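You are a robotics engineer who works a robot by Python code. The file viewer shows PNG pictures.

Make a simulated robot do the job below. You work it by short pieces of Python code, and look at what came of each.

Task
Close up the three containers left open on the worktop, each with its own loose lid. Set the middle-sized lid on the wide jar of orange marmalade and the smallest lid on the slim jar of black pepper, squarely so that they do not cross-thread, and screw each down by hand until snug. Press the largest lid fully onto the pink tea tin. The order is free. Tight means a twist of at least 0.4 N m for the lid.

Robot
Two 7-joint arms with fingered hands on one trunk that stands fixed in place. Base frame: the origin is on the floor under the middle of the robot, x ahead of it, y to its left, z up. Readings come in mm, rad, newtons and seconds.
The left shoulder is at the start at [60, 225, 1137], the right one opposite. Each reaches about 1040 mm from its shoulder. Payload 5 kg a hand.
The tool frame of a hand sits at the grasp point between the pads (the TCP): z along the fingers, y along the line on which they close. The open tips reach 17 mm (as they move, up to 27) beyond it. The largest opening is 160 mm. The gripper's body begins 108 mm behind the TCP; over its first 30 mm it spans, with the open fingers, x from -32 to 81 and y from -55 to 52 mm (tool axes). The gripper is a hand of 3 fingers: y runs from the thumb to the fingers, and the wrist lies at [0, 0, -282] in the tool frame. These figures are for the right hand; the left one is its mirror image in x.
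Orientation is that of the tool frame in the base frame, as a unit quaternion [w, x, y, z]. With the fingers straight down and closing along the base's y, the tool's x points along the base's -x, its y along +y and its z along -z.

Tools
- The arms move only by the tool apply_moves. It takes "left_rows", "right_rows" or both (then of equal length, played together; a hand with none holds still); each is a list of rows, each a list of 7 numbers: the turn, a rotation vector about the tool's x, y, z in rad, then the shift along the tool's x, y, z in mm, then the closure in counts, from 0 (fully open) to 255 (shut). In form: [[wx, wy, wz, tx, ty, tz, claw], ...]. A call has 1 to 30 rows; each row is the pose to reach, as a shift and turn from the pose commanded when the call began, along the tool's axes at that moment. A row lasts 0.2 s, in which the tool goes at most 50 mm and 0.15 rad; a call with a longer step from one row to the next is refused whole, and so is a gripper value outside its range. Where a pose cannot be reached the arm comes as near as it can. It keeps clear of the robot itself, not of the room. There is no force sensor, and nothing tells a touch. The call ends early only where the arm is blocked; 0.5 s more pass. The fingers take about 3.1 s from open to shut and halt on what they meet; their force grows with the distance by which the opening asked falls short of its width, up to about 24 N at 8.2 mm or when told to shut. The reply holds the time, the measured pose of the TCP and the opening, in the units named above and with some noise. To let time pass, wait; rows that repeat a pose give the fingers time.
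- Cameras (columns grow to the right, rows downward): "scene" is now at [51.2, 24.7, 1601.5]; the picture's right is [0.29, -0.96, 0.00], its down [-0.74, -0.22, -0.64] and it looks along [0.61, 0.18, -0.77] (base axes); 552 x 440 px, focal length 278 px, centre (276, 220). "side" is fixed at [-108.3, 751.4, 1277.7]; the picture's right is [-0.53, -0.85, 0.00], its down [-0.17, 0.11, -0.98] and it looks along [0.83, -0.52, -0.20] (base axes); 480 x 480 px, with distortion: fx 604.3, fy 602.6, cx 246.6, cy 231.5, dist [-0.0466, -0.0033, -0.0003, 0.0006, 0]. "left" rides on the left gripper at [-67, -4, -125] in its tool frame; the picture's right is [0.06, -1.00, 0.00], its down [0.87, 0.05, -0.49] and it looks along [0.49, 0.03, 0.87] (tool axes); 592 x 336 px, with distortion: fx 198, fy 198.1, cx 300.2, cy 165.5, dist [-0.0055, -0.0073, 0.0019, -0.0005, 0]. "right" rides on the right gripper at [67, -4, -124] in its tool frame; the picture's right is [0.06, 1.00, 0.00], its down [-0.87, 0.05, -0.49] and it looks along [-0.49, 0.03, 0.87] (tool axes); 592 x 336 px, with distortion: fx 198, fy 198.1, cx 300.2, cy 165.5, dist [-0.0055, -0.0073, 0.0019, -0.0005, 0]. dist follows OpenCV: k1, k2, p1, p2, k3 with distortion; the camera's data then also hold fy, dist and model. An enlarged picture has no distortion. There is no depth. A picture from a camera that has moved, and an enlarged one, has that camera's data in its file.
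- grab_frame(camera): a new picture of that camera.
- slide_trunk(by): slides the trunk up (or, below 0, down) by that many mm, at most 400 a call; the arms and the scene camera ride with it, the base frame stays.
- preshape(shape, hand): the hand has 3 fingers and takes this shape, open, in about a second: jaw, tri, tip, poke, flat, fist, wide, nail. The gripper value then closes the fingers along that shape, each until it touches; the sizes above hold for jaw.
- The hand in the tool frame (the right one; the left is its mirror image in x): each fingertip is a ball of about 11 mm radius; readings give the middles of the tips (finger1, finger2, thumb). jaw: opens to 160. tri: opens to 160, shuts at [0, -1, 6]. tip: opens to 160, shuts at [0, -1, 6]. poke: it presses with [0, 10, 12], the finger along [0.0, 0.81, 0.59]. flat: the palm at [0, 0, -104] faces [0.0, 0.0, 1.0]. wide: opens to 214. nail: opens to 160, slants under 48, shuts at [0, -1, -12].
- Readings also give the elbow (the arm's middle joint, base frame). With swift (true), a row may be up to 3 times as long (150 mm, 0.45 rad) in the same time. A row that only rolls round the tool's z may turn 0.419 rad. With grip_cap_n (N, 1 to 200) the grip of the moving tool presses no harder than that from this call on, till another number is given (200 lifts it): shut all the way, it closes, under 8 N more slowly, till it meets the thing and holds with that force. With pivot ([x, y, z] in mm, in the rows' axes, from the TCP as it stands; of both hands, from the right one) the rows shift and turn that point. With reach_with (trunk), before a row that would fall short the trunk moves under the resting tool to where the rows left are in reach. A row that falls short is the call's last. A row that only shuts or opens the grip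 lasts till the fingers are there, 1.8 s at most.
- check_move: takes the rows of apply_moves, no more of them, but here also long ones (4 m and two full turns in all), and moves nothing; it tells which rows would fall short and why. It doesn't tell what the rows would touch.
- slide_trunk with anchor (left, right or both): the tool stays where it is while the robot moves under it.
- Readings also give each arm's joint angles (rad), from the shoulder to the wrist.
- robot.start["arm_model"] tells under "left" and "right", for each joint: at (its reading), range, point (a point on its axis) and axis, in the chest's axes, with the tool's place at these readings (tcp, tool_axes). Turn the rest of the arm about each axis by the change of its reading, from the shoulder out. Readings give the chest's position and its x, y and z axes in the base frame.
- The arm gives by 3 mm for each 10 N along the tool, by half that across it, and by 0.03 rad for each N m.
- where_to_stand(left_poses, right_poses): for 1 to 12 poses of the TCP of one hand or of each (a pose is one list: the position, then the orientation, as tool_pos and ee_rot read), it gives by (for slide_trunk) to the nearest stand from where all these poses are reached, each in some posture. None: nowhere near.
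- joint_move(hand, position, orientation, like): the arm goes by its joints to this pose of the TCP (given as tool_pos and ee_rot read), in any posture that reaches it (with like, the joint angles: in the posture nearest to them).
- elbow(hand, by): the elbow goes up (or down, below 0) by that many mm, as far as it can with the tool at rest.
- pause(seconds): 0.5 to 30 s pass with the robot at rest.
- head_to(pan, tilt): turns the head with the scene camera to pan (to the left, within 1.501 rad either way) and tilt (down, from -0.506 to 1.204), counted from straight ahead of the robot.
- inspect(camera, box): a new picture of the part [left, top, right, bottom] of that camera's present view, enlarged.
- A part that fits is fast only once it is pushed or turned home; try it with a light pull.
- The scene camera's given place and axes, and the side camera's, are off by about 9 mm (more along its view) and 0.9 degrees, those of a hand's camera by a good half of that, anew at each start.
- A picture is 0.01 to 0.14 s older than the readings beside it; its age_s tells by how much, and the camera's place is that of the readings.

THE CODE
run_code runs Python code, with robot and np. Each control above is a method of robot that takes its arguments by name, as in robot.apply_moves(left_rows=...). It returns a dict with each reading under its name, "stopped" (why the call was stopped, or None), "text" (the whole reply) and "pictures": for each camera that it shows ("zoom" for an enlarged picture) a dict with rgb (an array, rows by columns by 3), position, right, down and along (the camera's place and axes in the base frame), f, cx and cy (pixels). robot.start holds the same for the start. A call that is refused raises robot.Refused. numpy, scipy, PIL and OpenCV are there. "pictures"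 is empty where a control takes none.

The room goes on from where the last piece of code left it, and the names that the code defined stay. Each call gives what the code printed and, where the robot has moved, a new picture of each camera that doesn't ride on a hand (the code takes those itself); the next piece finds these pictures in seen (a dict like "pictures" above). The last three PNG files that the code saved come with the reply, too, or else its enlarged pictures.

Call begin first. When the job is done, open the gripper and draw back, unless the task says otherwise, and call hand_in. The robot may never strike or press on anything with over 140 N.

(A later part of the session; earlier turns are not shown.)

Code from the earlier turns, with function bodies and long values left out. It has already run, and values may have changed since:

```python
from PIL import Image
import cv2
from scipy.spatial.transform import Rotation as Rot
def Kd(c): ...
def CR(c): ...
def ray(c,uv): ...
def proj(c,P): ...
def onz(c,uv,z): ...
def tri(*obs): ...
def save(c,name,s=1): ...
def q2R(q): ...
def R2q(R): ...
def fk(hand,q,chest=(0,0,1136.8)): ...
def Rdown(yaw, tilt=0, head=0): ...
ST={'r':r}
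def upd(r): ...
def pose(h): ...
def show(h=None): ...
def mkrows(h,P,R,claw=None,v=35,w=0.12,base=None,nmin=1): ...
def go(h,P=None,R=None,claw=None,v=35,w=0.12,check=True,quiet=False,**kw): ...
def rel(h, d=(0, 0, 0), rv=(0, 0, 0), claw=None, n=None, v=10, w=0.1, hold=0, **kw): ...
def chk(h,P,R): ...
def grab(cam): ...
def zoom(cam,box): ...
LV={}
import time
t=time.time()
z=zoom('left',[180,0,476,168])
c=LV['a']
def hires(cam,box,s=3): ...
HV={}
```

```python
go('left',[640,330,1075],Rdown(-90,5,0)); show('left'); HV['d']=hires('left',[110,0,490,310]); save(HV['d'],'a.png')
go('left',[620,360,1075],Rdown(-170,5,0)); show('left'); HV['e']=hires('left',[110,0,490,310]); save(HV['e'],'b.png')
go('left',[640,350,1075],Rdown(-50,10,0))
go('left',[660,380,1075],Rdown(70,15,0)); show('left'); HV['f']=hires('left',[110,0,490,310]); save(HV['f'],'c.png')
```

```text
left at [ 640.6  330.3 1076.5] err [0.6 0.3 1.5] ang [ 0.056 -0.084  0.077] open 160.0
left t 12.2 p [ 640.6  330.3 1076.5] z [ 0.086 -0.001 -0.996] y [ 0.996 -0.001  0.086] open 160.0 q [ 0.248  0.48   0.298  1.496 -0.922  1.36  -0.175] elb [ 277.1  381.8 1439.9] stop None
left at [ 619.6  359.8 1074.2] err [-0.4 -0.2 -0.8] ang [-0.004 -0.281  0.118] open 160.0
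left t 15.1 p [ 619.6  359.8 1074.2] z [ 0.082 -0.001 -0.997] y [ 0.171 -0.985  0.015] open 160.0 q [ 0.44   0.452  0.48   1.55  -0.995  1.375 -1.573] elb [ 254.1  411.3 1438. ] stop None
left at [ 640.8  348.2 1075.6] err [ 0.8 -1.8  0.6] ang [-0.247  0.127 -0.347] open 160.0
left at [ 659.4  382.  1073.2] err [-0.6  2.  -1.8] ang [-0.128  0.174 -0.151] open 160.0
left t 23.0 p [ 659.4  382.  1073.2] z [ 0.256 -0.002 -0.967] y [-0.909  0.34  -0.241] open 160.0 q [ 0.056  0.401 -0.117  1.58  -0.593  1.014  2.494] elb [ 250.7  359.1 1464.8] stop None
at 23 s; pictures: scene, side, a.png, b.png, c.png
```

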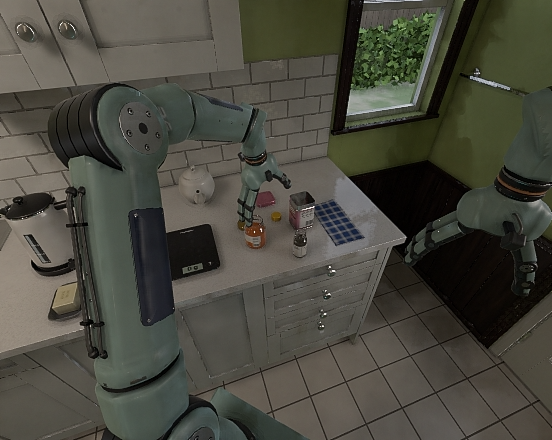

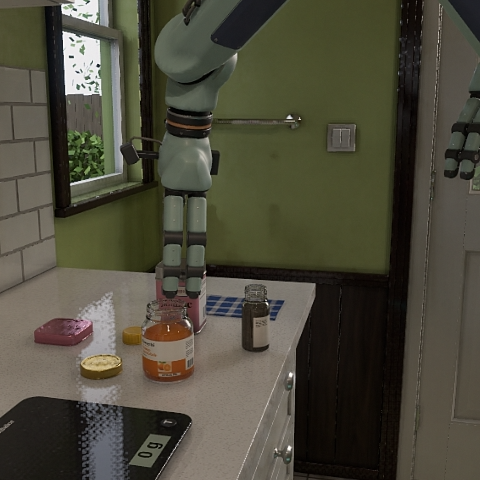

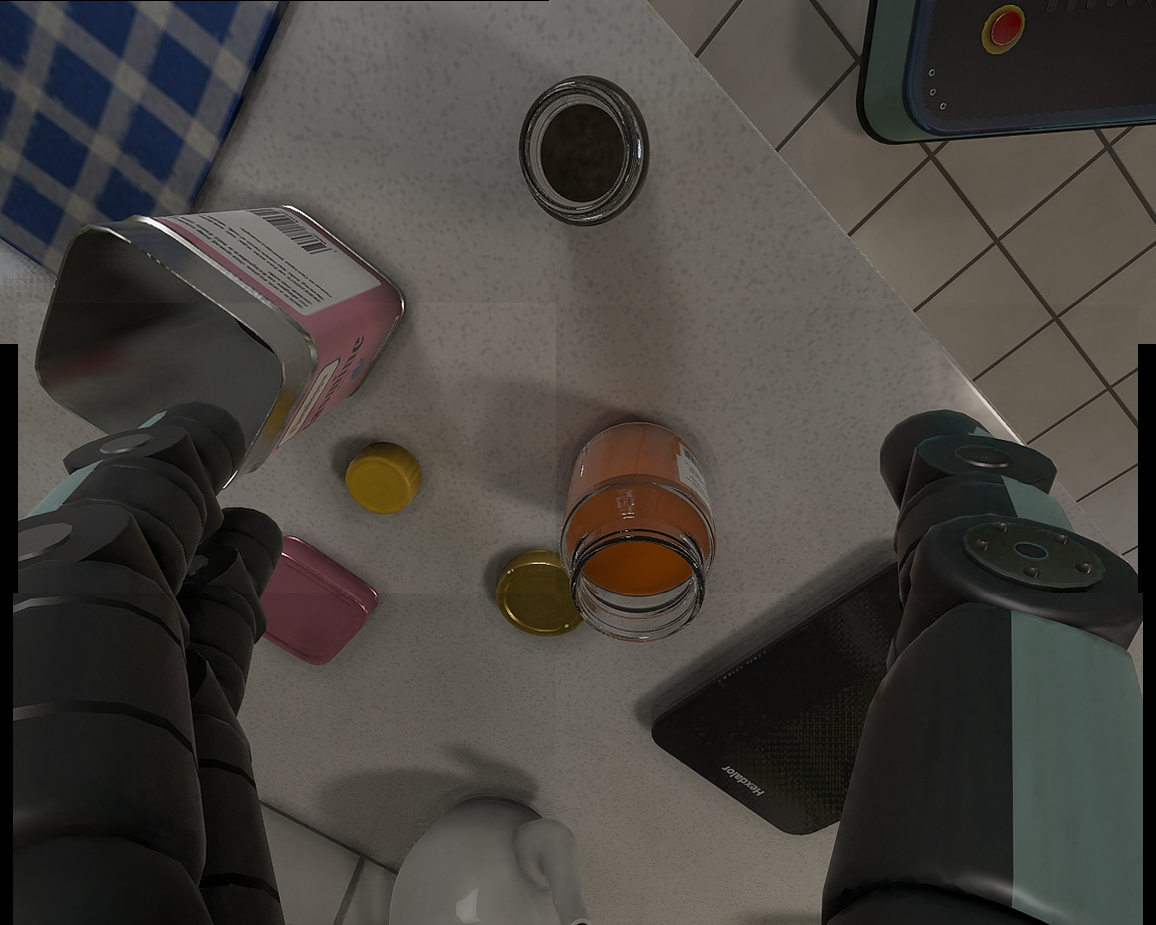

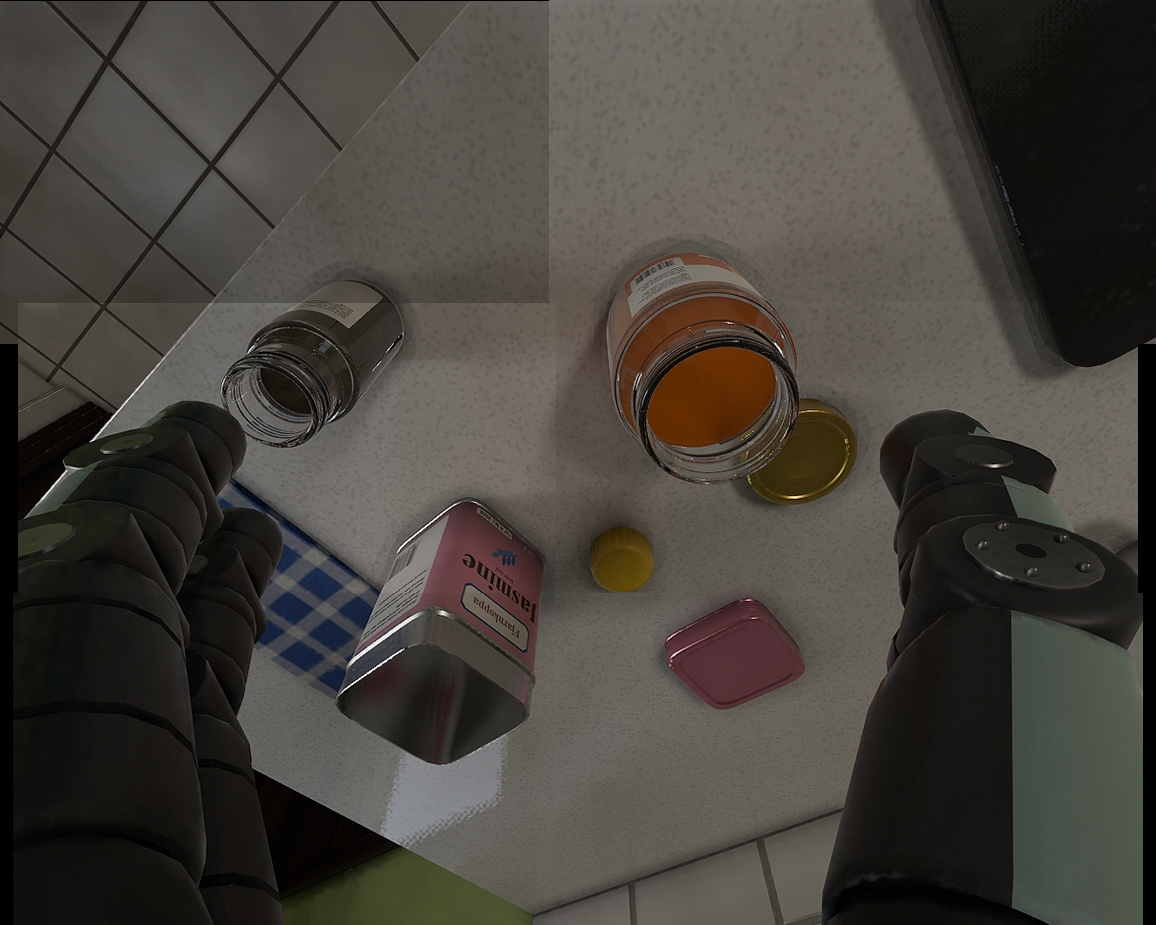

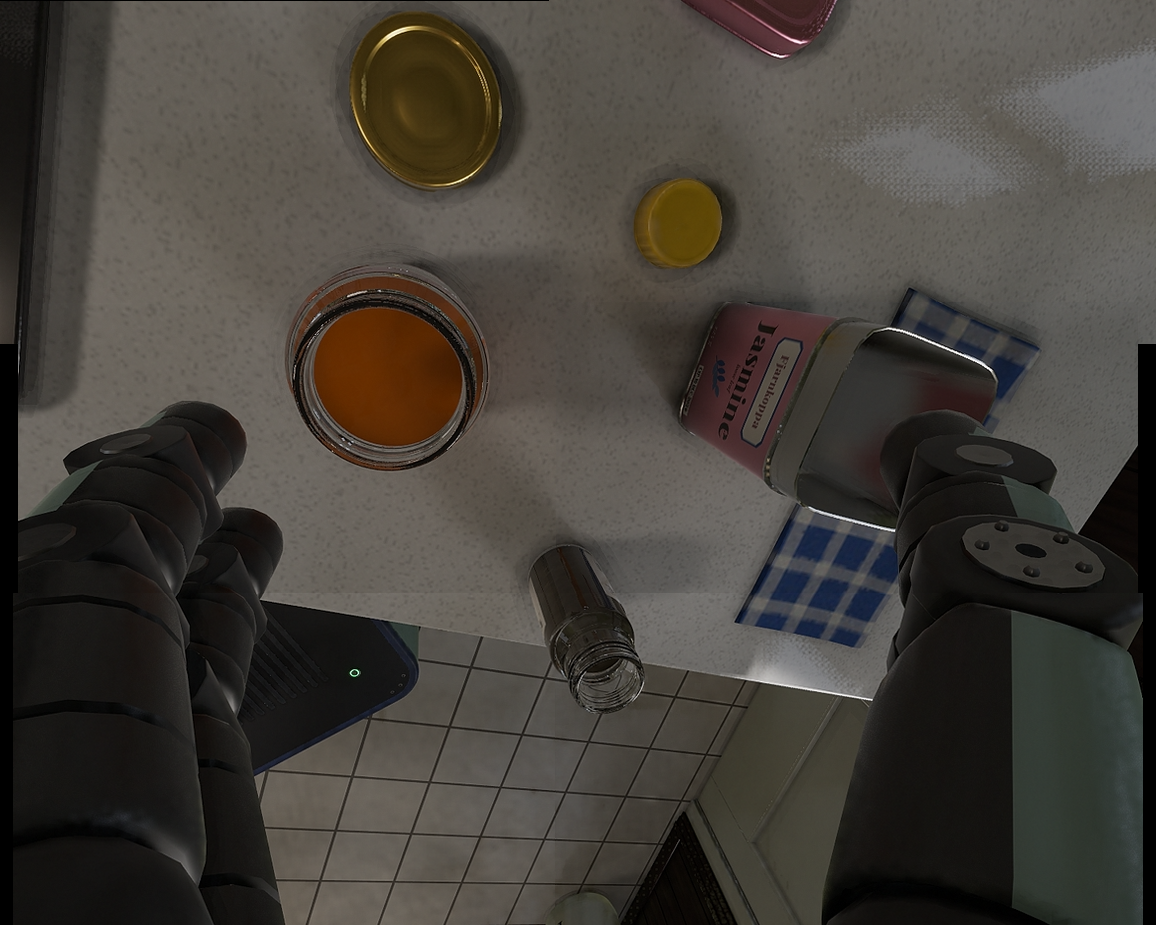

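```python
from scipy.optimize import least_squares
def corr(c,x):
    # mount correction in the camera's frame: rotvec x[:3], shift x[3:6]
    R=CR(c); U,_,Vt=np.linalg.svd(R); R=U@Vt
    d=dict(c); d['position']=np.array(c['position'])+R.T@x[3:6]
    R2=Rot.from_rotvec(x[:3]).as_matrix().T@R
    d['right'],d['down'],d['along']=R2; return d
GX0,GX1,GY0,GY1,GS=450,950,130,640,0.5
def ortho(c,z,box=None,s=GS,img=None):
    x0,x1,y0,y1=box or (GX0,GX1,GY0,GY1)
    # picture: up=+x, right=-y
    xs=x1-np.arange(int((x1-x0)/s))*s; ys=y1-np.arange(int((y1-y0)/s))*s
    X,Y=np.meshgrid(xs,ys,indexing='ij'); P=np.stack([X,Y,np.full_like(X,z)],-1).reshape(-1,3)
    Q=(P-c['position'])@CR(c).T
    u=(Q[:,0]/Q[:,2]*c['f']+c['cx']).reshape(X.shape).astype(np.float32); v=(Q[:,1]/Q[:,2]*c['f']+c['cy']).reshape(X.shape).astype(np.float32)
    return cv2.remap(np.asarray(c['rgb'] if img is None else img).astype(np.uint8),u,v,cv2.INTER_CUBIC)
def bp(im,a=1.2,b=5):
    g=im.astype(np.float32).mean(2); l=cv2.GaussianBlur(g,(0,0),b)
    return np.clip((cv2.GaussianBlur(g,(0,0),a)-l)/(l+5),-0.05,0.05)
def match(c1,c2,z,S=40,H=28,step=40,thr=0.5):
    o1,o2=ortho(c1,z),ortho(c2,z); b1,b2=bp(o1),bp(o2); out=[]
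    for i in range(H+S,b1.shape[0]-H-S,step):
        for j in range(H+S,b1.shape[1]-H-S,step):
            p=o1[i-H:i+H,j-H:j+H].astype(float)
            if p.mean()<55 or p.mean(2).std()>9 or np.ptp(p.mean((0,1)))>22: continue
            m=cv2.matchTemplate(b2[i-H-S:i+H+S,j-H-S:j+H+S],b1[i-H:i+H,j-H:j+H],cv2.TM_CCOEFF_NORMED)
            a,b=np.unravel_index(np.argmax(m),m.shape)
            if m[a,b]<thr or min(a,b)<1 or max(a,b)>=2*S: continue
            da=0.5*(m[a-1,b]-m[a+1,b])/(m[a-1,b]-2*m[a,b]+m[a+1,b]); db=0.5*(m[a,b-1]-m[a,b+1])/(m[a,b-1]-2*m[a,b]+m[a,b+1])
            P1=[GX1-i*GS,GY1-j*GS,z];P2=[GX1-(i+a+da-S)*GS,GY1-(j+b+db-S)*GS,z]
            out.append(np.r_[proj(c1,P1)[0],proj(c2,P2)[0],np.array(P2[:2])-P1[:2],m[a,b]])
    return np.array(out)
def onzv(c,uv,z):
    v=np.c_[(uv[:,0]-c['cx'])/c['f'],(uv[:,1]-c['cy'])/c['f'],np.ones(len(uv))]@CR(c)
    return c['position']+v*((z-c['position'][2])/v[:,2])[:,None]
import itertools
MM={}
for a,b in itertools.combinations(HV,2):
    m=match(HV[a],HV[b],905)
    if len(m): MM[a,b]=m; print(a,b,len(m),np.median(m[:,4:6],0),m[:,4:6].std(0),m[:,6].mean())
```

```text
a b 152 [-0.813 -1.987] [1.302 0.292] 0.8261924970306849
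a c 125 [1.045 0.878] [4.148 4.145] 0.8953535022735596
a d 149 [ 5.441 -0.953] [1.103 1.671] 0.8608306126306521
a e 152 [ 8.367 -6.221] [1.901 1.578] 0.8401000860490297
a f 135 [-0.943 -5.394] [4.562 4.583] 0.869314369890425
b c 85 [1.66  2.815] [2.126 3.153] 0.8389863715452306
b d 111 [6.402 1.327] [0.667 0.979] 0.8460640756933538
b e 129 [ 9.33  -4.002] [2.225 1.483] 0.8411835584529611
b f 124 [-0.33  -3.468] [3.61  4.854] 0.8475295771514216
c d 114 [ 4.064 -2.137] [2.411 2.023] 0.8757915272001635
c e 105 [ 6.416 -7.568] [4.278 3.743] 0.8507356024923779
c f 109 [-1.954 -6.284] [1.14  2.248] 0.8487164115687029
d e 125 [ 2.768 -5.375] [0.891 0.604] 0.8502630605697632
d f 108 [-6.356 -4.303] [4.342 4.651] 0.8637486503080085
e f 114 [-8.687  1.131] [4.464 3.23 ] 0.8376193940639496
at 23 s; pictures: none, as the robot has not moved
```

```python
keys=list(HV)
def res(x,free=False):
    cs={k:corr(HV[k],x[:6]) for k in keys}
    if free:
        cs={k:corr(cs[k],x[7+6*i:13+6*i]) for i,k in enumerate(keys)}
    o=[(onzv(cs[a],m[:,0:2],x[6])-onzv(cs[b],m[:,2:4],x[6]))[:,:2].ravel() for (a,b),m in MM.items()]
    return np.concatenate(o)
s=least_squares(res,np.r_[np.zeros(6),905],loss='soft_l1',f_scale=0.3,x_scale=[.01]*3+[1]*4)
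print(s.x,np.degrees(s.x[:3]),np.median(np.abs(s.fun)),np.percentile(np.abs(s.fun),95))
i=0
for (a,b),m in MM.items():
    f=s.fun[i:i+2*len(m)].reshape(-1,2); i+=2*len(m); print(a,b,np.median(f,0),np.median(np.abs(f-np.median(f,0)),0))
XL=s.x[:6].copy(); ZT=s.x[6]
def res2(x):
    return np.r_[res(x,True)*1.0,(x[7:].reshape(-1,6)/np.array([.001]*3+[.3]*3)).ravel()*0.3]
s2=least_squares(res2,np.r_[s.x,np.zeros(36)],loss='soft_l1',f_scale=0.3,x_scale=[.01]*3+[1]*4+([.01]*3+[1]*3)*6)
print(s2.x[:7],np.degrees(s2.x[:3]),np.median(np.abs(s2.fun))); print(s2.x[7:].reshape(-1,6)*np.array([1000]*3+[1]*3))
```

```text
[  0.006  -0.007   0.005   4.725  -2.241   2.16  902.525] [ 0.367 -0.388  0.284] 0.7550189726033807 2.5836388068882883
a b [1.049 1.59 ] [0.288 0.134]
a c [0.431 1.127] [0.224 0.076]
a d [1.732 1.697] [0.227 0.353]
a e [-0.417  1.334] [0.141 0.104]
a f [0.337 1.093] [0.166 0.147]
b c [-0.105 -0.449] [0.141 0.188]
b d [0.804 0.2  ] [0.28  0.394]
b e [-1.483 -0.149] [0.29  0.165]
b f [-0.298 -0.358] [0.16  0.242]
c d [1.097 0.435] [0.142 0.089]
c e [-0.799  0.163] [0.311 0.118]
c f [-0.172 -0.052] [0.077 0.079]
d e [-2.103 -0.471] [0.376 0.23 ]
d f [-1.311 -0.47 ] [0.156 0.08 ]
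e f [ 0.62  -0.181] [0.298 0.187]
[   0.007   -0.047    0.048   -3.704    1.195  189.567 1029.943] [ 0.418 -2.669  2.772] 0.0024388559125441134
[[  0.001   0.004   0.004  55.583  -0.167  -3.389]
 [ -0.002   0.004   0.008  54.783  81.464   0.022]
 [  0.002  -0.001   0.003 -61.445  -0.5    -0.454]
 [ -0.003   0.001  -0.004  -0.299   0.335   6.655]
 [  0.002   0.008  -0.004   0.298  -4.702   5.403]
 [ -0.002   0.     -0.003  -5.265   0.222  -0.075]]
at 23 s; pictures: none, as the robot has not moved
```

```python
def projv(c,P):
    Q=(np.atleast_2d(P)-c['position'])@CR(c).T
    return np.c_[Q[:,0]/Q[:,2]*c['f']+c['cx'],Q[:,1]/Q[:,2]*c['f']+c['cy']]
def res2(x):
    cs={k:corr(corr(HV[k],x[:6]),x[7+6*i:13+6*i]) for i,k in enumerate(keys)}
    o=[np.clip((projv(cs[b],onzv(cs[a],m[:,0:2],x[6]))-m[:,2:4]).ravel(),-3,3) for (a,b),m in MMi.items()]
    return np.r_[np.concatenate(o)/0.6,(x[7:].reshape(-1,6)/np.array([.0015]*3+[.6]*3)).ravel()]
MMi={};i=0
for (a,b),m in MM.items():
    f=s.fun[i:i+2*len(m)].reshape(-1,2); i+=2*len(m); MMi[a,b]=m[np.linalg.norm(f-np.median(f,0),axis=1)<1.3]
def res3(x):
    cs={k:corr(corr(HV[k],x[:6]),x[7+6*i:13+6*i]) for i,k in enumerate(keys)}
    o=[(projv(cs[b],onzv(cs[a],m[:,0:2],x[6]))-m[:,2:4]).ravel() for (a,b),m in MMi.items()]
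    return np.r_[np.concatenate(o)/0.8,(x[7:].reshape(-1,6)/np.array([.0015]*3+[.6]*3)).ravel()]
s2=least_squares(res3,np.r_[s.x,np.zeros(36)],x_scale=[.01]*3+[1]*4+([.01]*3+[1]*3)*6)
print(s2.x[:7],np.degrees(s2.x[:3]),np.median(np.abs(s2.fun))*.8); print(s2.x[7:].reshape(-1,6)*np.array([1000]*3+[1]*3))
print(np.sqrt(np.diag(np.linalg.inv(s2.jac.T@s2.jac)))[:7])
for k in keys:
    st=HV[k]['state']; p=np.array(st['left_tool_pos']);R=q2R(st['left_ee_rot']); pf,Rf,_=fk('left',st['left_joint angles'],st['chest position'])
    print(k,R.T@(HV[k]['position']-p), pf-p, Rot.from_matrix(Rf@R.T).as_rotvec()*1000, st['chest position'],st['chest axes'][2])
```

```text
[  0.008  -0.003   0.002   3.902  -0.386  -0.971 906.309] [ 0.46  -0.19   0.116] 0.08373220246517121
[[-1.093  0.557 -0.867  0.89  -0.147  0.476]
 [ 1.266  0.139  1.22  -0.833  0.182  0.153]
 [ 1.873 -0.315 -0.035  0.355  0.086 -0.538]
 [-0.343  0.333 -0.205 -0.564  0.776 -0.257]
 [ 0.467  0.671  0.387 -0.118 -0.817  0.223]
 [-2.171 -1.384 -0.499  0.271 -0.082 -0.057]]
[0.001 0.001 0.002 0.342 0.838 1.806 2.518]
a [ -66.994   -1.566 -124.338] [0.644 0.923 0.892] [-0.761 -1.019  1.23 ] [-0.0, 0.7, 1136.8] [-0.0001, 0.0, 1.0]
b [ -66.751   -3.284 -123.363] [-0.376  1.714 -0.722] [-1.107 -0.674 -1.254] [0.2, 0.7, 1136.8] [0.0, 0.0, 1.0]
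c [ -64.883   -3.832 -123.84 ] [-0.094  0.557 -0.201] [ 0.17  -0.89   0.352] [0.2, 0.7, 1136.8] [0.0001, 0.0, 1.0]
d [ -67.587   -3.889 -123.303] [0.536 0.246 0.26 ] [ 2.846 -1.037 -1.156] [0.4, 0.5, 1137.3] [0.0003, -0.0001, 1.0]
e [ -65.187   -5.15  -125.281] [ 0.157  1.235 -0.201] [0.008 0.145 0.508] [0.1, 0.8, 1136.7] [0.0, 0.0001, 1.0]
f [ -66.344   -4.022 -125.365] [-0.687 -0.28   0.984] [ 0.045 -0.536  0.015] [0.2, 0.9, 1137.0] [0.0001, 0.0002, 1.0]
at 23 s; pictures: none, as the robot has not moved
```

```python
XL=s2.x[:6].copy(); ZT=s2.x[6]
CV={k:corr(corr(HV[k],XL),s2.x[7+6*i:13+6*i]) for i,k in enumerate(keys)}
obs={'jar':dict(a=(378,604),b=(370,820),c=(290,634),d=(638,587),e=(717,408),f=(385,380)),
'pep':dict(c=(620,360),d=(582,152),e=(274,397),f=(606,680)),
'gold':dict(a=(236,476),b=(233,628),e=(800,455),f=(425,100)),
'yel':dict(a=(383,304),b=(379,463),c=(216,346),d=(383,484),e=(622,566),f=(685,220)),
'pink':dict(a=(200,168),b=(200,326),e=(736,662))}
for n,o in obs.items(): print(n,tri(*[(CV[k],uv) for k,uv in o.items()]))
def circ(x,y,z,r,n=72):
    a=np.linspace(0,2*np.pi,n,endpoint=False); return np.c_[x+r*np.cos(a),y+r*np.sin(a),np.full(n,z)]
def rsq(x,y,z,w,rc,yaw,n=8,h=None):
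    h=w if h is None else h; pts=[]
    for k,(sx,sy) in enumerate([(1,1),(-1,1),(-1,-1),(1,-1)]):
        a=np.linspace(0,np.pi/2,n)+k*np.pi/2
        pts+=list(np.c_[sx*(w/2-rc)+rc*np.cos(a),sy*(h/2-rc)+rc*np.sin(a)])
    pts=np.array(pts); out=[]
    for i in range(len(pts)):
        p,q=pts[i],pts[(i+1)%len(pts)]; m=12 if (i+1)%n==0 else 1
        out+=[p+(q-p)*j/m for j in range(m)]
    t=np.radians(yaw); out=np.array(out)@np.array([[np.cos(t),np.sin(t)],[-np.sin(t),np.cos(t)]])
    return np.c_[out+[x,y],np.full(len(out),z)]
def overlay(c,curves,center=None,half=None,size=400,gain=1.5,dots=True):
    im=np.clip(np.asarray(c['rgb']).astype(float)*gain,0,255).astype(np.uint8)
    uvs=[proj(c,P) for P in curves]
    if center is None:
        al=np.vstack(uvs); center=(al.min(0)+al.max(0))/2
        if half is None: half=np.ptp(al,axis=0).max()*0.62
    k=size/(2*half); M=np.array([[k,0,-k*(center[0]-half)],[0,k,-k*(center[1]-half)]])
    im=cv2.warpAffine(im,M,(size,size),flags=cv2.INTER_CUBIC)
    cols=[(0,255,0),(0,255,255),(255,0,255),(255,60,60),(80,80,255),(255,255,0)]
    for i,uv in enumerate(uvs):
        for p in uv@M[:,:2].T+M[:,2]:
            if np.all(np.abs(p)<1e4): cv2.circle(im,(int(p[0]*16),int(p[1]*16)),16,cols[i%6],-1,cv2.LINE_AA,4)
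    return im
def sheet(ims,name,cols=3):
    ims=list(ims)
    while len(ims)%cols: ims.append(np.zeros_like(ims[0]))
    Image.fromarray(np.vstack([np.hstack(ims[i:i+cols]) for i in range(0,len(ims),cols)])).save(name)
J=tri(*[(CV[k],uv) for k,uv in obs['jar'].items()])[0]; PP=tri(*[(CV[k],uv) for k,uv in obs['pep'].items()])[0]
sheet([overlay(CV[k],[circ(*J,27,36),circ(J[0],J[1],ZT+3,35,36)]) for k in keys],'a.png')
sheet([overlay(CV[k],[circ(*PP,16,36),circ(PP[0],PP[1],ZT+3,21,36)],size=500) for k in 'cdef'],'b.png',2)
```

```text
jar (array([ 624.205,  414.11 , 1004.956]), [1.2, 1.4, 0.5, 0.6, 0.5, 1.8])
pep (array([ 638.948,  254.489, 1002.14 ]), [1.6, 1.2, 0.7, 0.3])
gold (array([684.661, 492.62 , 915.598]), [1.2, 1.0, 0.3, 1.6])
yel (array([770.637, 406.678, 921.072]), [0.9, 0.8, 0.1, 1.7, 0.4, 1.9])
pink (array([852.584, 501.449, 917.723]), [1.0, 0.6, 0.7])
at 23 s; pictures: a.png, b.png
```

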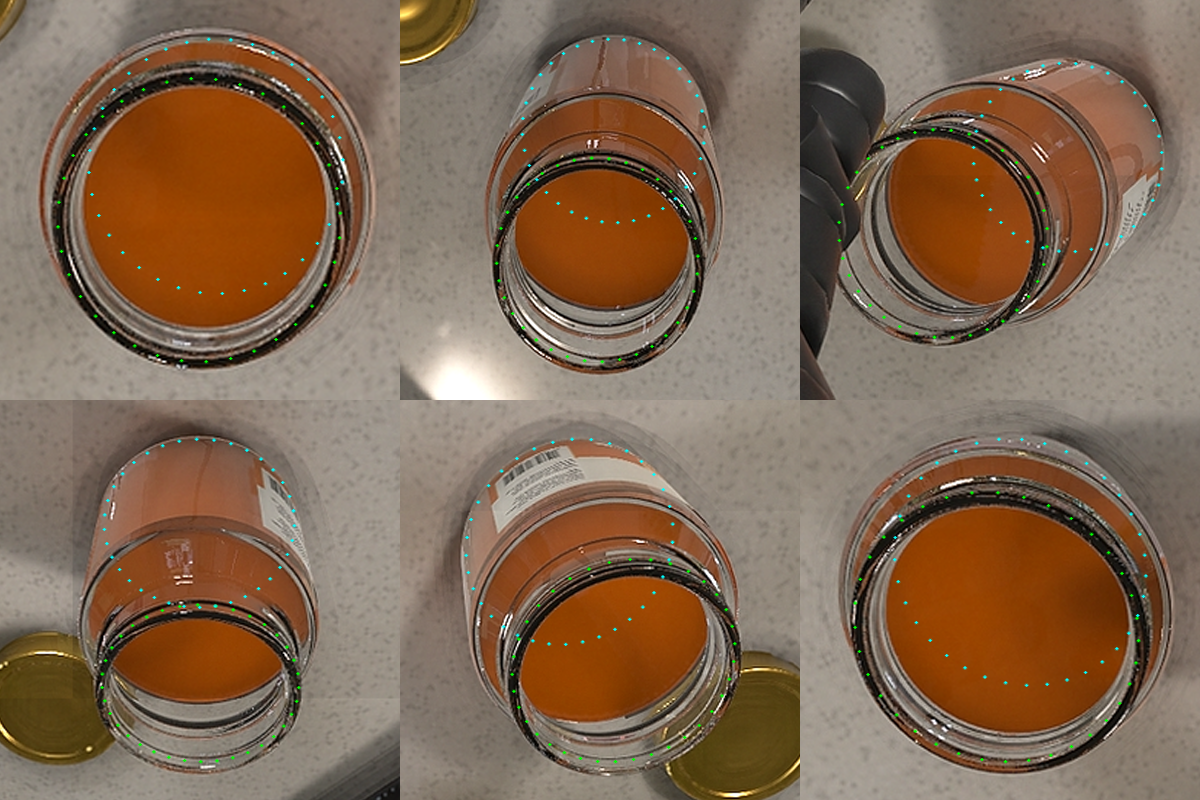

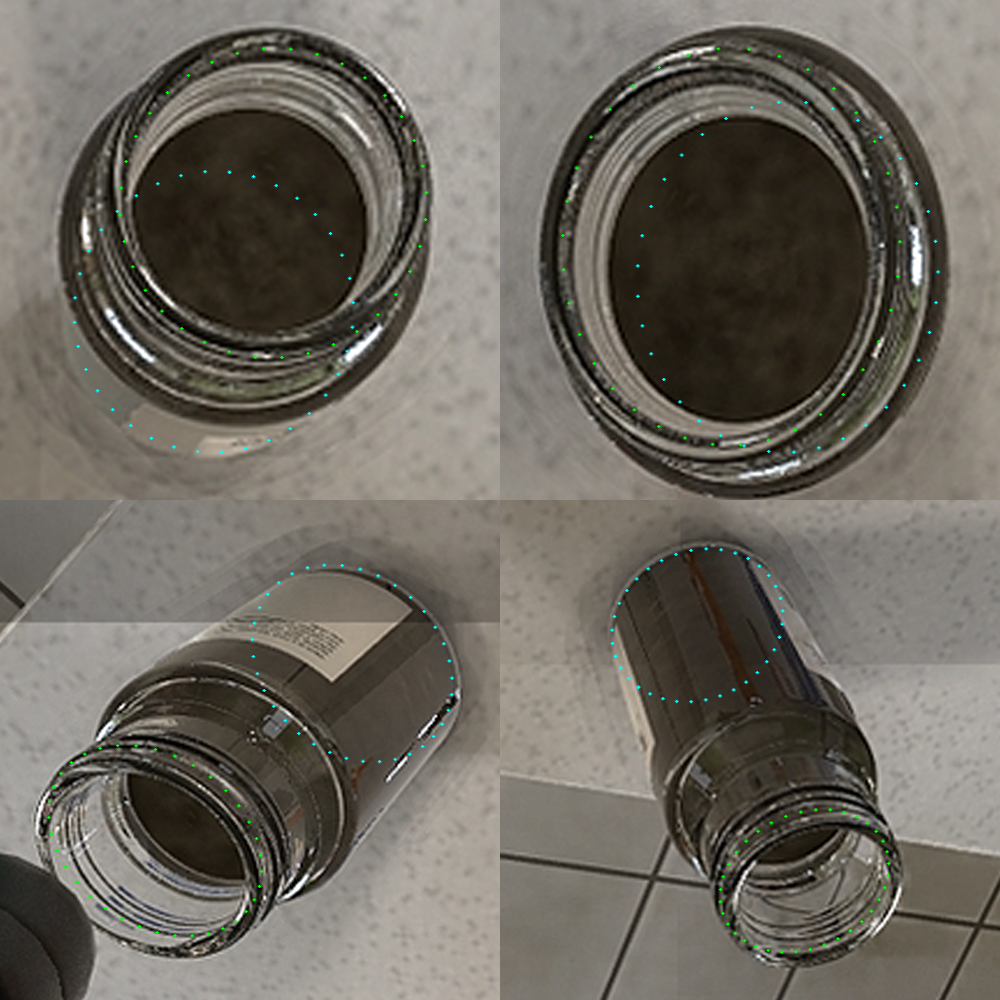

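```python
from scipy.spatial import ConvexHull
def satmap(c):
    im=cv2.GaussianBlur(np.asarray(c['rgb']).astype(np.float32),(0,0),0.6); return (im.max(2)-im.min(2))/(im.max(2)+8)
def blob(c,uv,thr=0.33):
    m=(satmap(c)>thr).astype(np.uint8); m=cv2.morphologyEx(m,cv2.MORPH_CLOSE,np.ones((3,3)))
    n,lab=cv2.connectedComponents(m); l=lab[int(uv[1]),int(uv[0])]
    cs,_=cv2.findContours((lab==l).astype(np.uint8),cv2.RETR_EXTERNAL,cv2.CHAIN_APPROX_NONE)
    return max(cs,key=len)[:,0].astype(float)
def hulld(uv,pts):
    h=ConvexHull(uv); return (pts@h.equations[:,:2].T+h.equations[:,2]).max(1)
def fitsil(model,x0,data,fs=1.0):
    def f(x): 
        P=np.vstack(model(x)); return np.concatenate([hulld(projv(c,P),p)+0.5 for c,p in data])
    s=least_squares(f,x0,loss='cauchy',f_scale=fs,diff_step=1e-5); return s.x,np.median(np.abs(s.fun))
cyl=lambda x:[circ(x[0],x[1],x[2],x[3]),circ(x[0],x[1],x[4],x[3])]
Y,e=fitsil(cyl,[770,407,922,18,ZT],[(CV[k],blob(CV[k],uv,0.4)) for k,uv in obs['yel'].items()]); print('yel',Y,e)
G,e=fitsil(cyl,[685,492,917,29,ZT],[(CV[k],blob(CV[k],uv,0.35)) for k,uv in obs['gold'].items() if k!='e']); print('gold',G,e)
box=lambda x:[rsq(x[0],x[1],x[2],x[3],x[5],x[6],h=x[7]),rsq(x[0],x[1],x[4],x[3],x[5],x[6],h=x[7])]
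PK,e=fitsil(box,[852,501,920,74,ZT,12,45,74],[(CV[k],blob(CV[k],uv,0.25)) for k,uv in obs['pink'].items()]); print('pink',PK,e)
sheet([overlay(CV[k],cyl(Y)) for k in keys],'a.png')
sheet([overlay(CV[k],cyl(G)) for k in keys],'b.png')
sheet([overlay(CV[k],box(PK)) for k in keys],'c.png')
```

```text
yel [770.664 406.134 922.968  19.57  906.007] 0.34741581880564354
gold [685.182 491.958 918.82   30.263 906.213] 0.28192896442135407
pink [849.38  499.012 923.237  77.299 905.936  15.142  44.812  77.114] 0.3258262517916819
at 23 s; pictures: a.png, b.png, c.png
```

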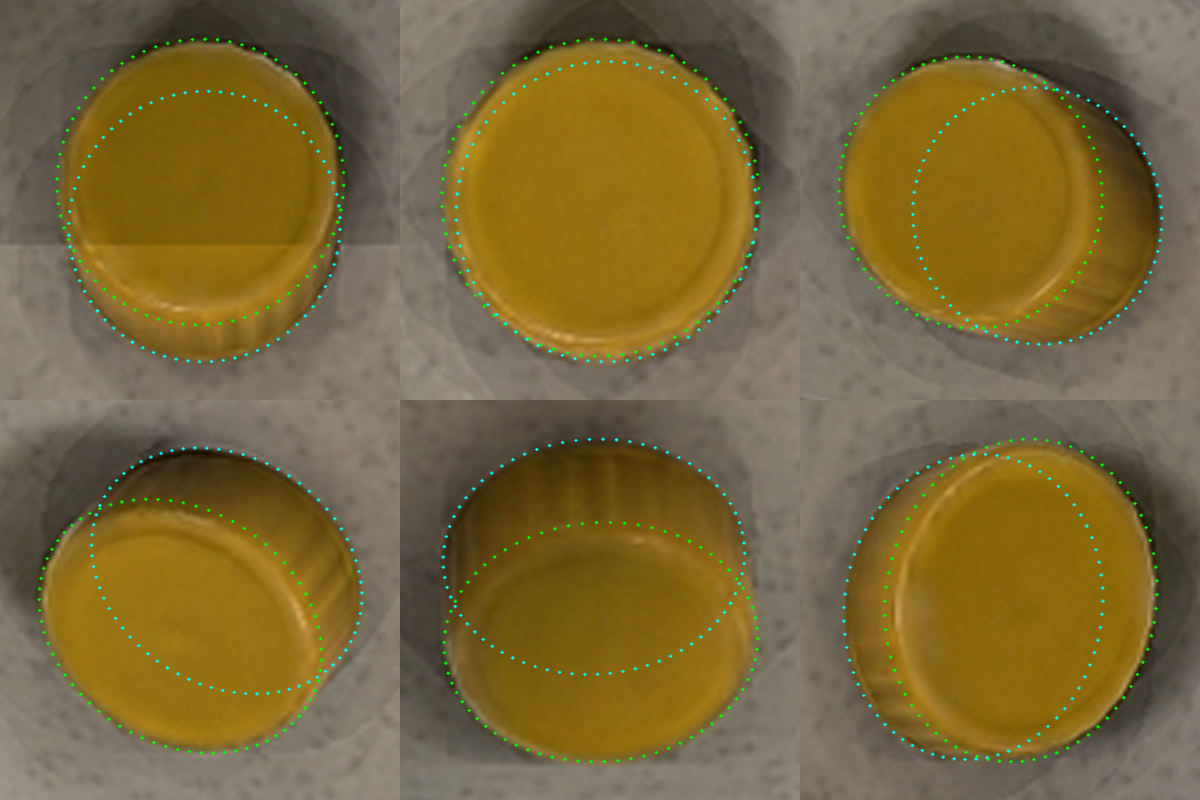

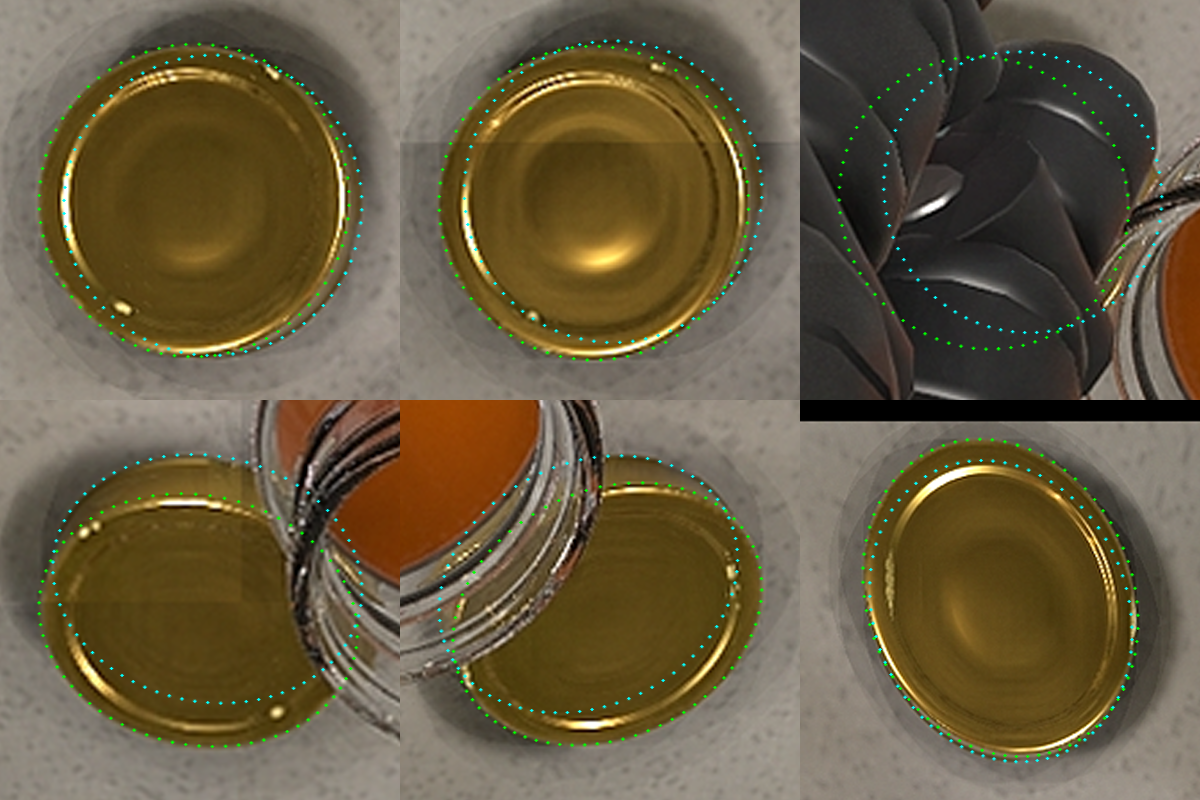

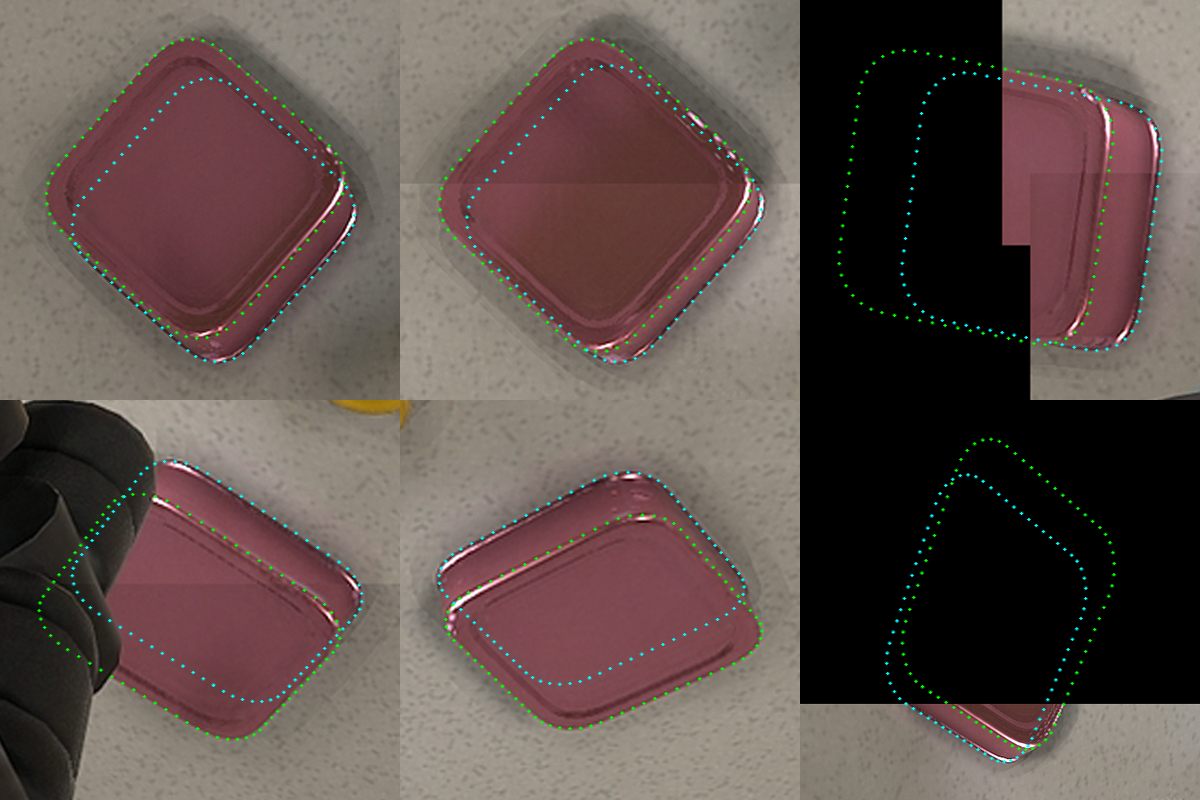

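```python
tp={'b':[(612,245),(628,247),(680,284),(745,330),(759,352),(759,372),(720,420),(660,490),(640,503),(620,502),(570,466),(512,415),(501,392),(505,372),(545,315),(597,256)],
'a':[(630,8),(650,11),(710,56),(765,100),(776,122),(772,143),(720,205),(511,148),(516,128),(560,70),(612,18)],
'e':[(337,708),(345,722),(390,745),(435,763),(450,763),(490,742),(525,722),(529,708)],
'd':[(90,226),(75,240),(55,290),(36,355),(42,375),(90,412)],'c':[(122,130),(128,60),(128,160)],'f':[(997,380),(985,365),(940,346),(850,519),(890,528)]}
tinm=lambda x:[rsq(x[0],x[1],x[2],x[3],x[4],x[5])]
T,e=fitsil(tinm,[785,310,1020,73,13,55],[(CV[k],np.array(p,float)) for k,p in tp.items()]); print(T,e)
from scipy.ndimage import map_coordinates
def edgepts(c,P,rng=4,sign=0,closed=True,img=None):
    uv=projv(c,P); t=np.roll(uv,-1,0)-np.roll(uv,1,0); n=np.c_[t[:,1],-t[:,0]]; n/=np.linalg.norm(n,axis=1)[:,None]
    n*=np.sign(((uv-uv.mean(0))*n).sum(1))[:,None]
    g=cv2.GaussianBlur(np.asarray(c['rgb']).astype(np.float32),(0,0),0.7) if img is None else img
    s=np.arange(-rng,rng+.01,.25); q=uv[:,None]+n[:,None]*s[None,:,None]
    pr=np.stack([map_coordinates(g[...,k],[q[...,1],q[...,0]],order=1) for k in range(g.shape[2])],-1)
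    d=np.gradient(pr,axis=1); d=np.linalg.norm(d,axis=2) if sign==0 else sign*d.mean(2)
    i=d.argmax(1); return q[np.arange(len(uv)),i],d.max(1)
sheet([overlay(CV[k],tinm(T)+[rsq(T[0],T[1],ZT,T[3]+3,T[4],T[5]),rsq(T[0],T[1],T[2]-16,T[3]+3,T[4],T[5])],size=520) for k in keys],'a.png')
```

```text
[ 786.313  311.112 1021.194   73.19    12.903   47.323] 1.074708701506779
at 23 s; pictures: a.png
```

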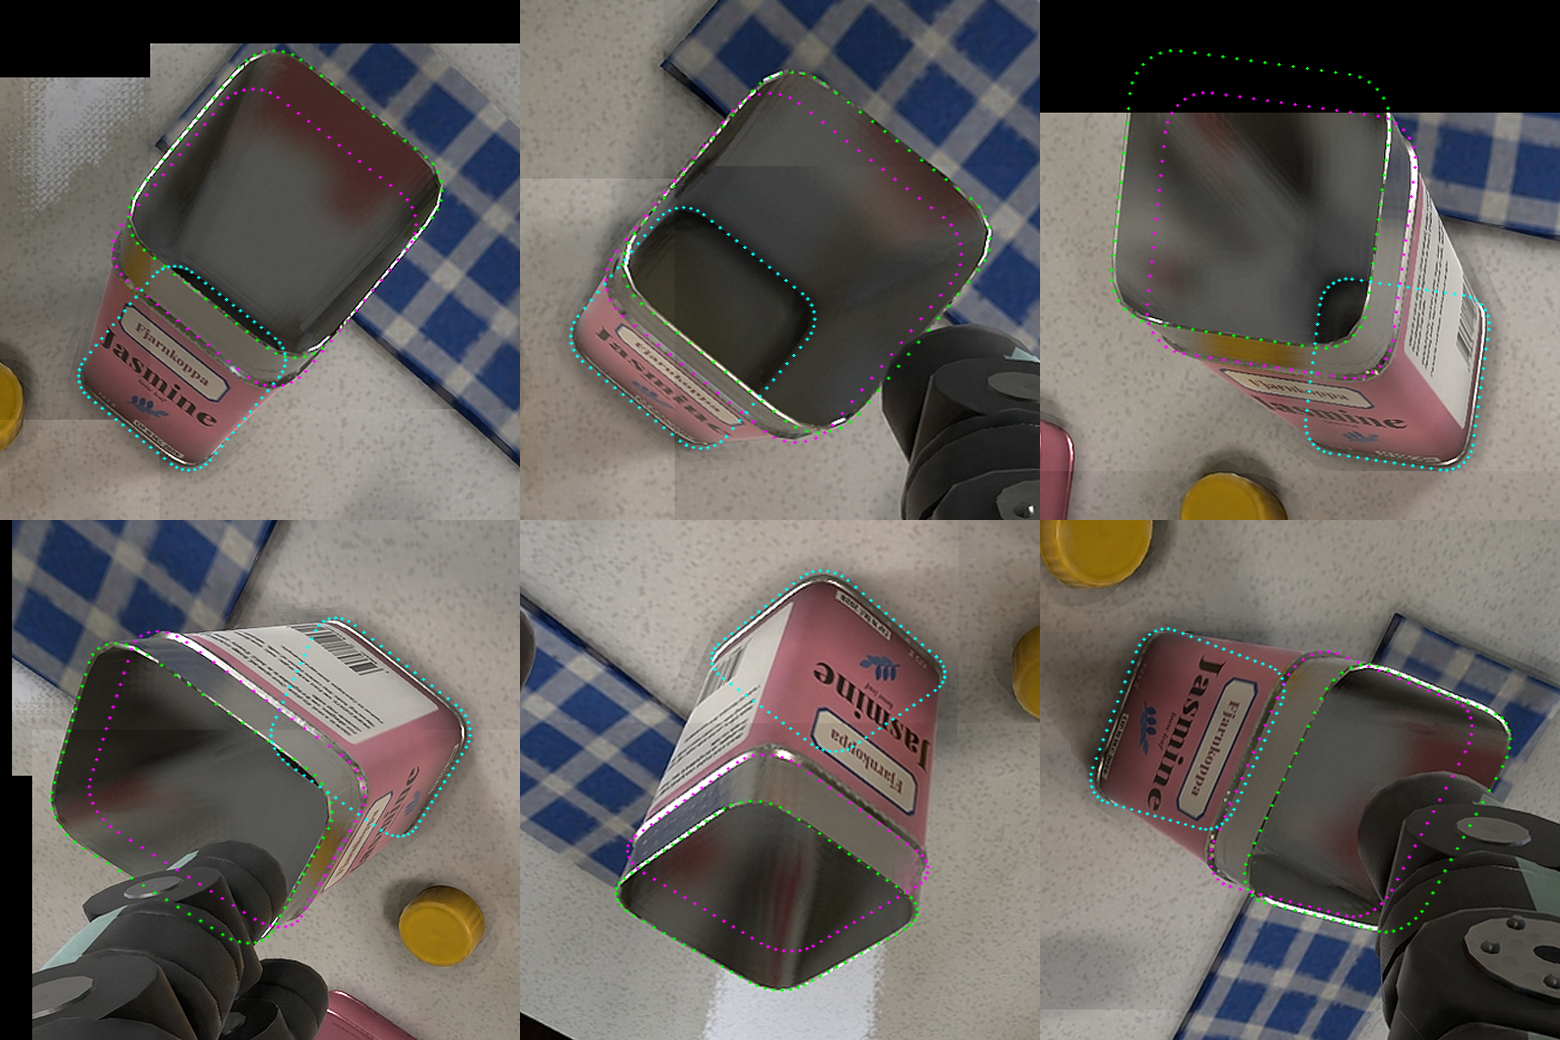

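```python
go('left',[560,560,1085],Rdown(0,10,0)); show('left')
SD=hires('side',[25,245,295,395],s=5); save(SD,'a.png')
SC=hires('scene',[225,185,325,265],s=6); save(SC,'b.png')
```

```text
left at [ 561.8  559.9 1086.1] err [ 1.8 -0.1  1.1] ang [-0.074 -0.212  0.467] open 160.0
left t 25.7 p [ 561.8  559.9 1086.1] z [ 0.177  0.001 -0.984] y [0.008 1.    0.003] open 160.0 q [ 0.489  0.302  0.003  1.504 -0.586  1.201  0.819] elb [ 198.6  422.6 1464. ] stop None
at 26 s; pictures: scene, side, a.png, b.png
```

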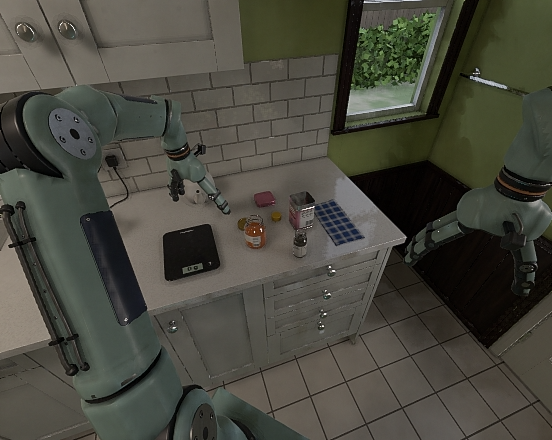

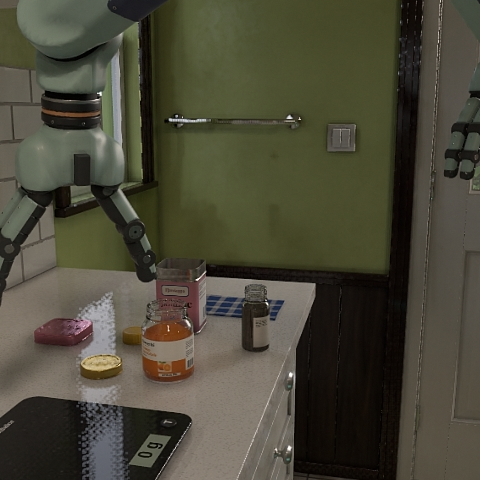

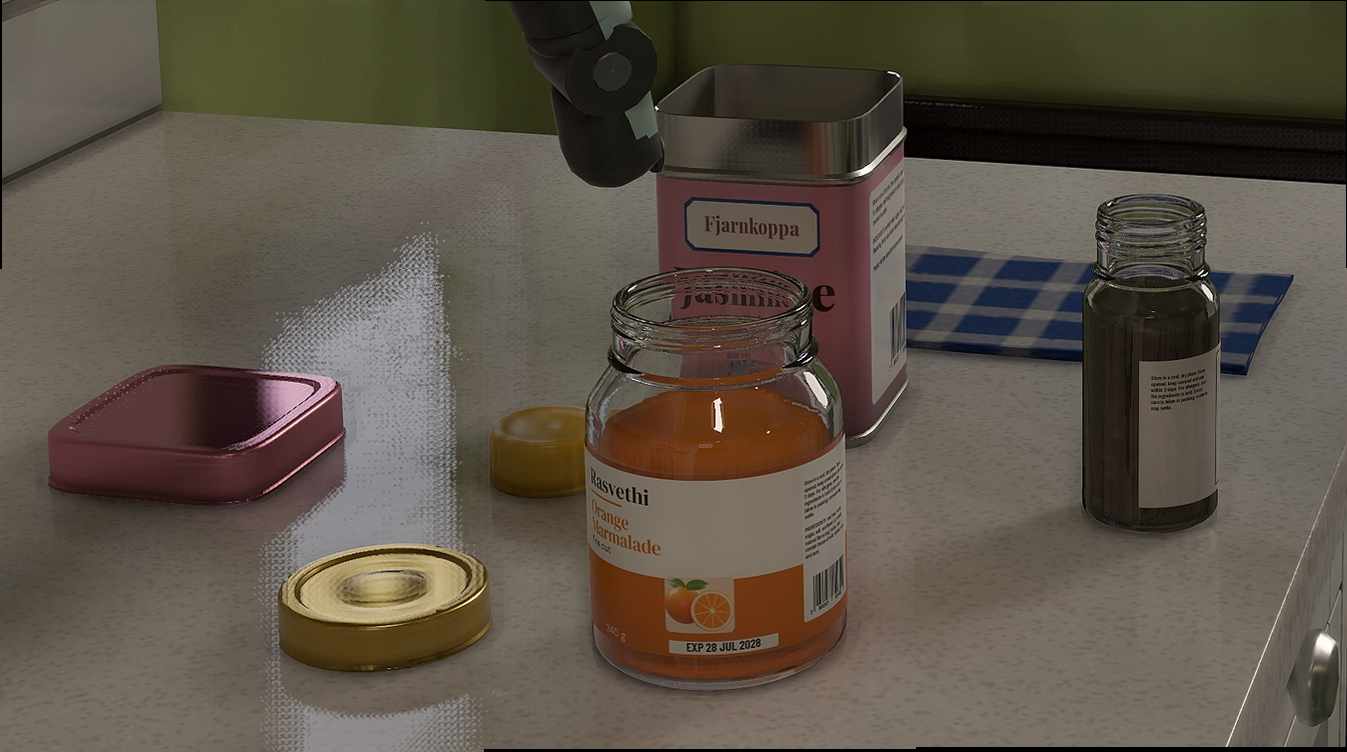

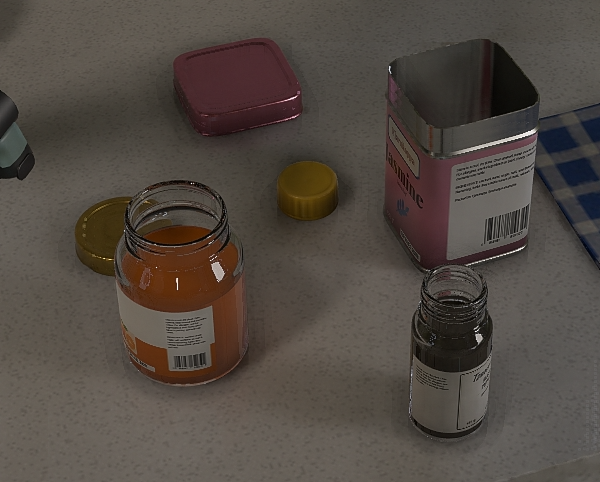

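```python
def fitcam(c,items,prior=(0.016,9)):
    def f(x):
        d=corr(c,x); return np.r_[np.concatenate([hulld(projv(d,np.vstack(P)),np.array(p,float)) for P,p in items]),x[:3]/prior[0],x[3:]/prior[1]]
    s=least_squares(f,np.zeros(6),x_scale=[.01]*3+[5]*3); s=least_squares(f,s.x,loss='soft_l1',x_scale=[.01]*3+[5]*3)
    print(np.degrees(s.x[:3]),s.x[3:],np.abs(s.fun[:-6]).mean()); return s.x
jarb=[circ(J[0],J[1],ZT+4,35),circ(J[0],J[1],ZT+70,35)]; pepb=[circ(PP[0],PP[1],ZT+3,21),circ(PP[0],PP[1],ZT+70,21)]
XS=fitcam(SD,[(box(PK),[(48,440),(48,485),(60,491),(130,500),(225,505),(255,500),(300,468),(345,432),(342,385),(320,375),(250,368),(175,365),(140,372),(90,403)]),
(cyl(G),[(279,600),(280,648),(320,667),(370,671),(440,660),(492,620),(489,572),(450,548),(400,544),(330,555)]),
(cyl(Y),[(491,430),(491,478),(520,494),(560,497),(550,406),(510,413)]),
(tinm(T),[(720,64),(800,67),(885,70),(902,77),(680,84),(657,107),(740,119),(810,122)]),
(jarb,[(585,450),(591,620),(845,440),(848,600)]),(pepb,[(1083,330),(1082,480),(1220,320),(1218,480)])])
SDc=corr(SD,XS)
XC=fitcam(SC,[(box(PK),[(174,65),(175,92),(200,133),(215,135),(260,126),(301,112),(300,85),(275,42),(260,37),(220,44),(185,53)]),
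(cyl(G),[(75,235),(80,260),(100,273),(85,210),(115,197)]),(cyl(Y),[(278,185),(280,205),(308,221),(339,200),(337,178),(308,160)]),
(tinm(T),[(388,68),(400,56),(445,47),(485,39),(497,43),(520,70),(540,97),(532,110),(490,119),(445,128),(405,98)]),
(jarb,[(119,310),(248,320),(190,386)]),(pepb,[(410,390),(491,400),(450,441)])])
SCc=corr(SC,XC)
cj=[circ(J[0],J[1],1007,27),circ(J[0],J[1],ZT+4,35),circ(J[0],J[1],993,27)];cp=[circ(PP[0],PP[1],1005,16),circ(PP[0],PP[1],ZT+3,21),circ(PP[0],PP[1],986,16)]
sheet([overlay(c,m,size=520,gain=1.3) for c in (SDc,SCc) for m in (cj,cp,tinm(T)+[rsq(T[0],T[1],T[2]-17,T[3]+2,T[4],T[5])])],'a.png')
sheet([overlay(c,m,size=400,gain=1.3) for c in (SDc,SCc) for m in (cyl(G),cyl(Y),box(PK))],'b.png')
```

```text
[ 0.313  0.646 -0.039] [ 1.284  3.248 -6.598] 1.642432153194215
[-0.264 -0.695  0.298] [-6.103  2.959 -1.828] 0.99573278604119
at 26 s; pictures: a.png, b.png
```

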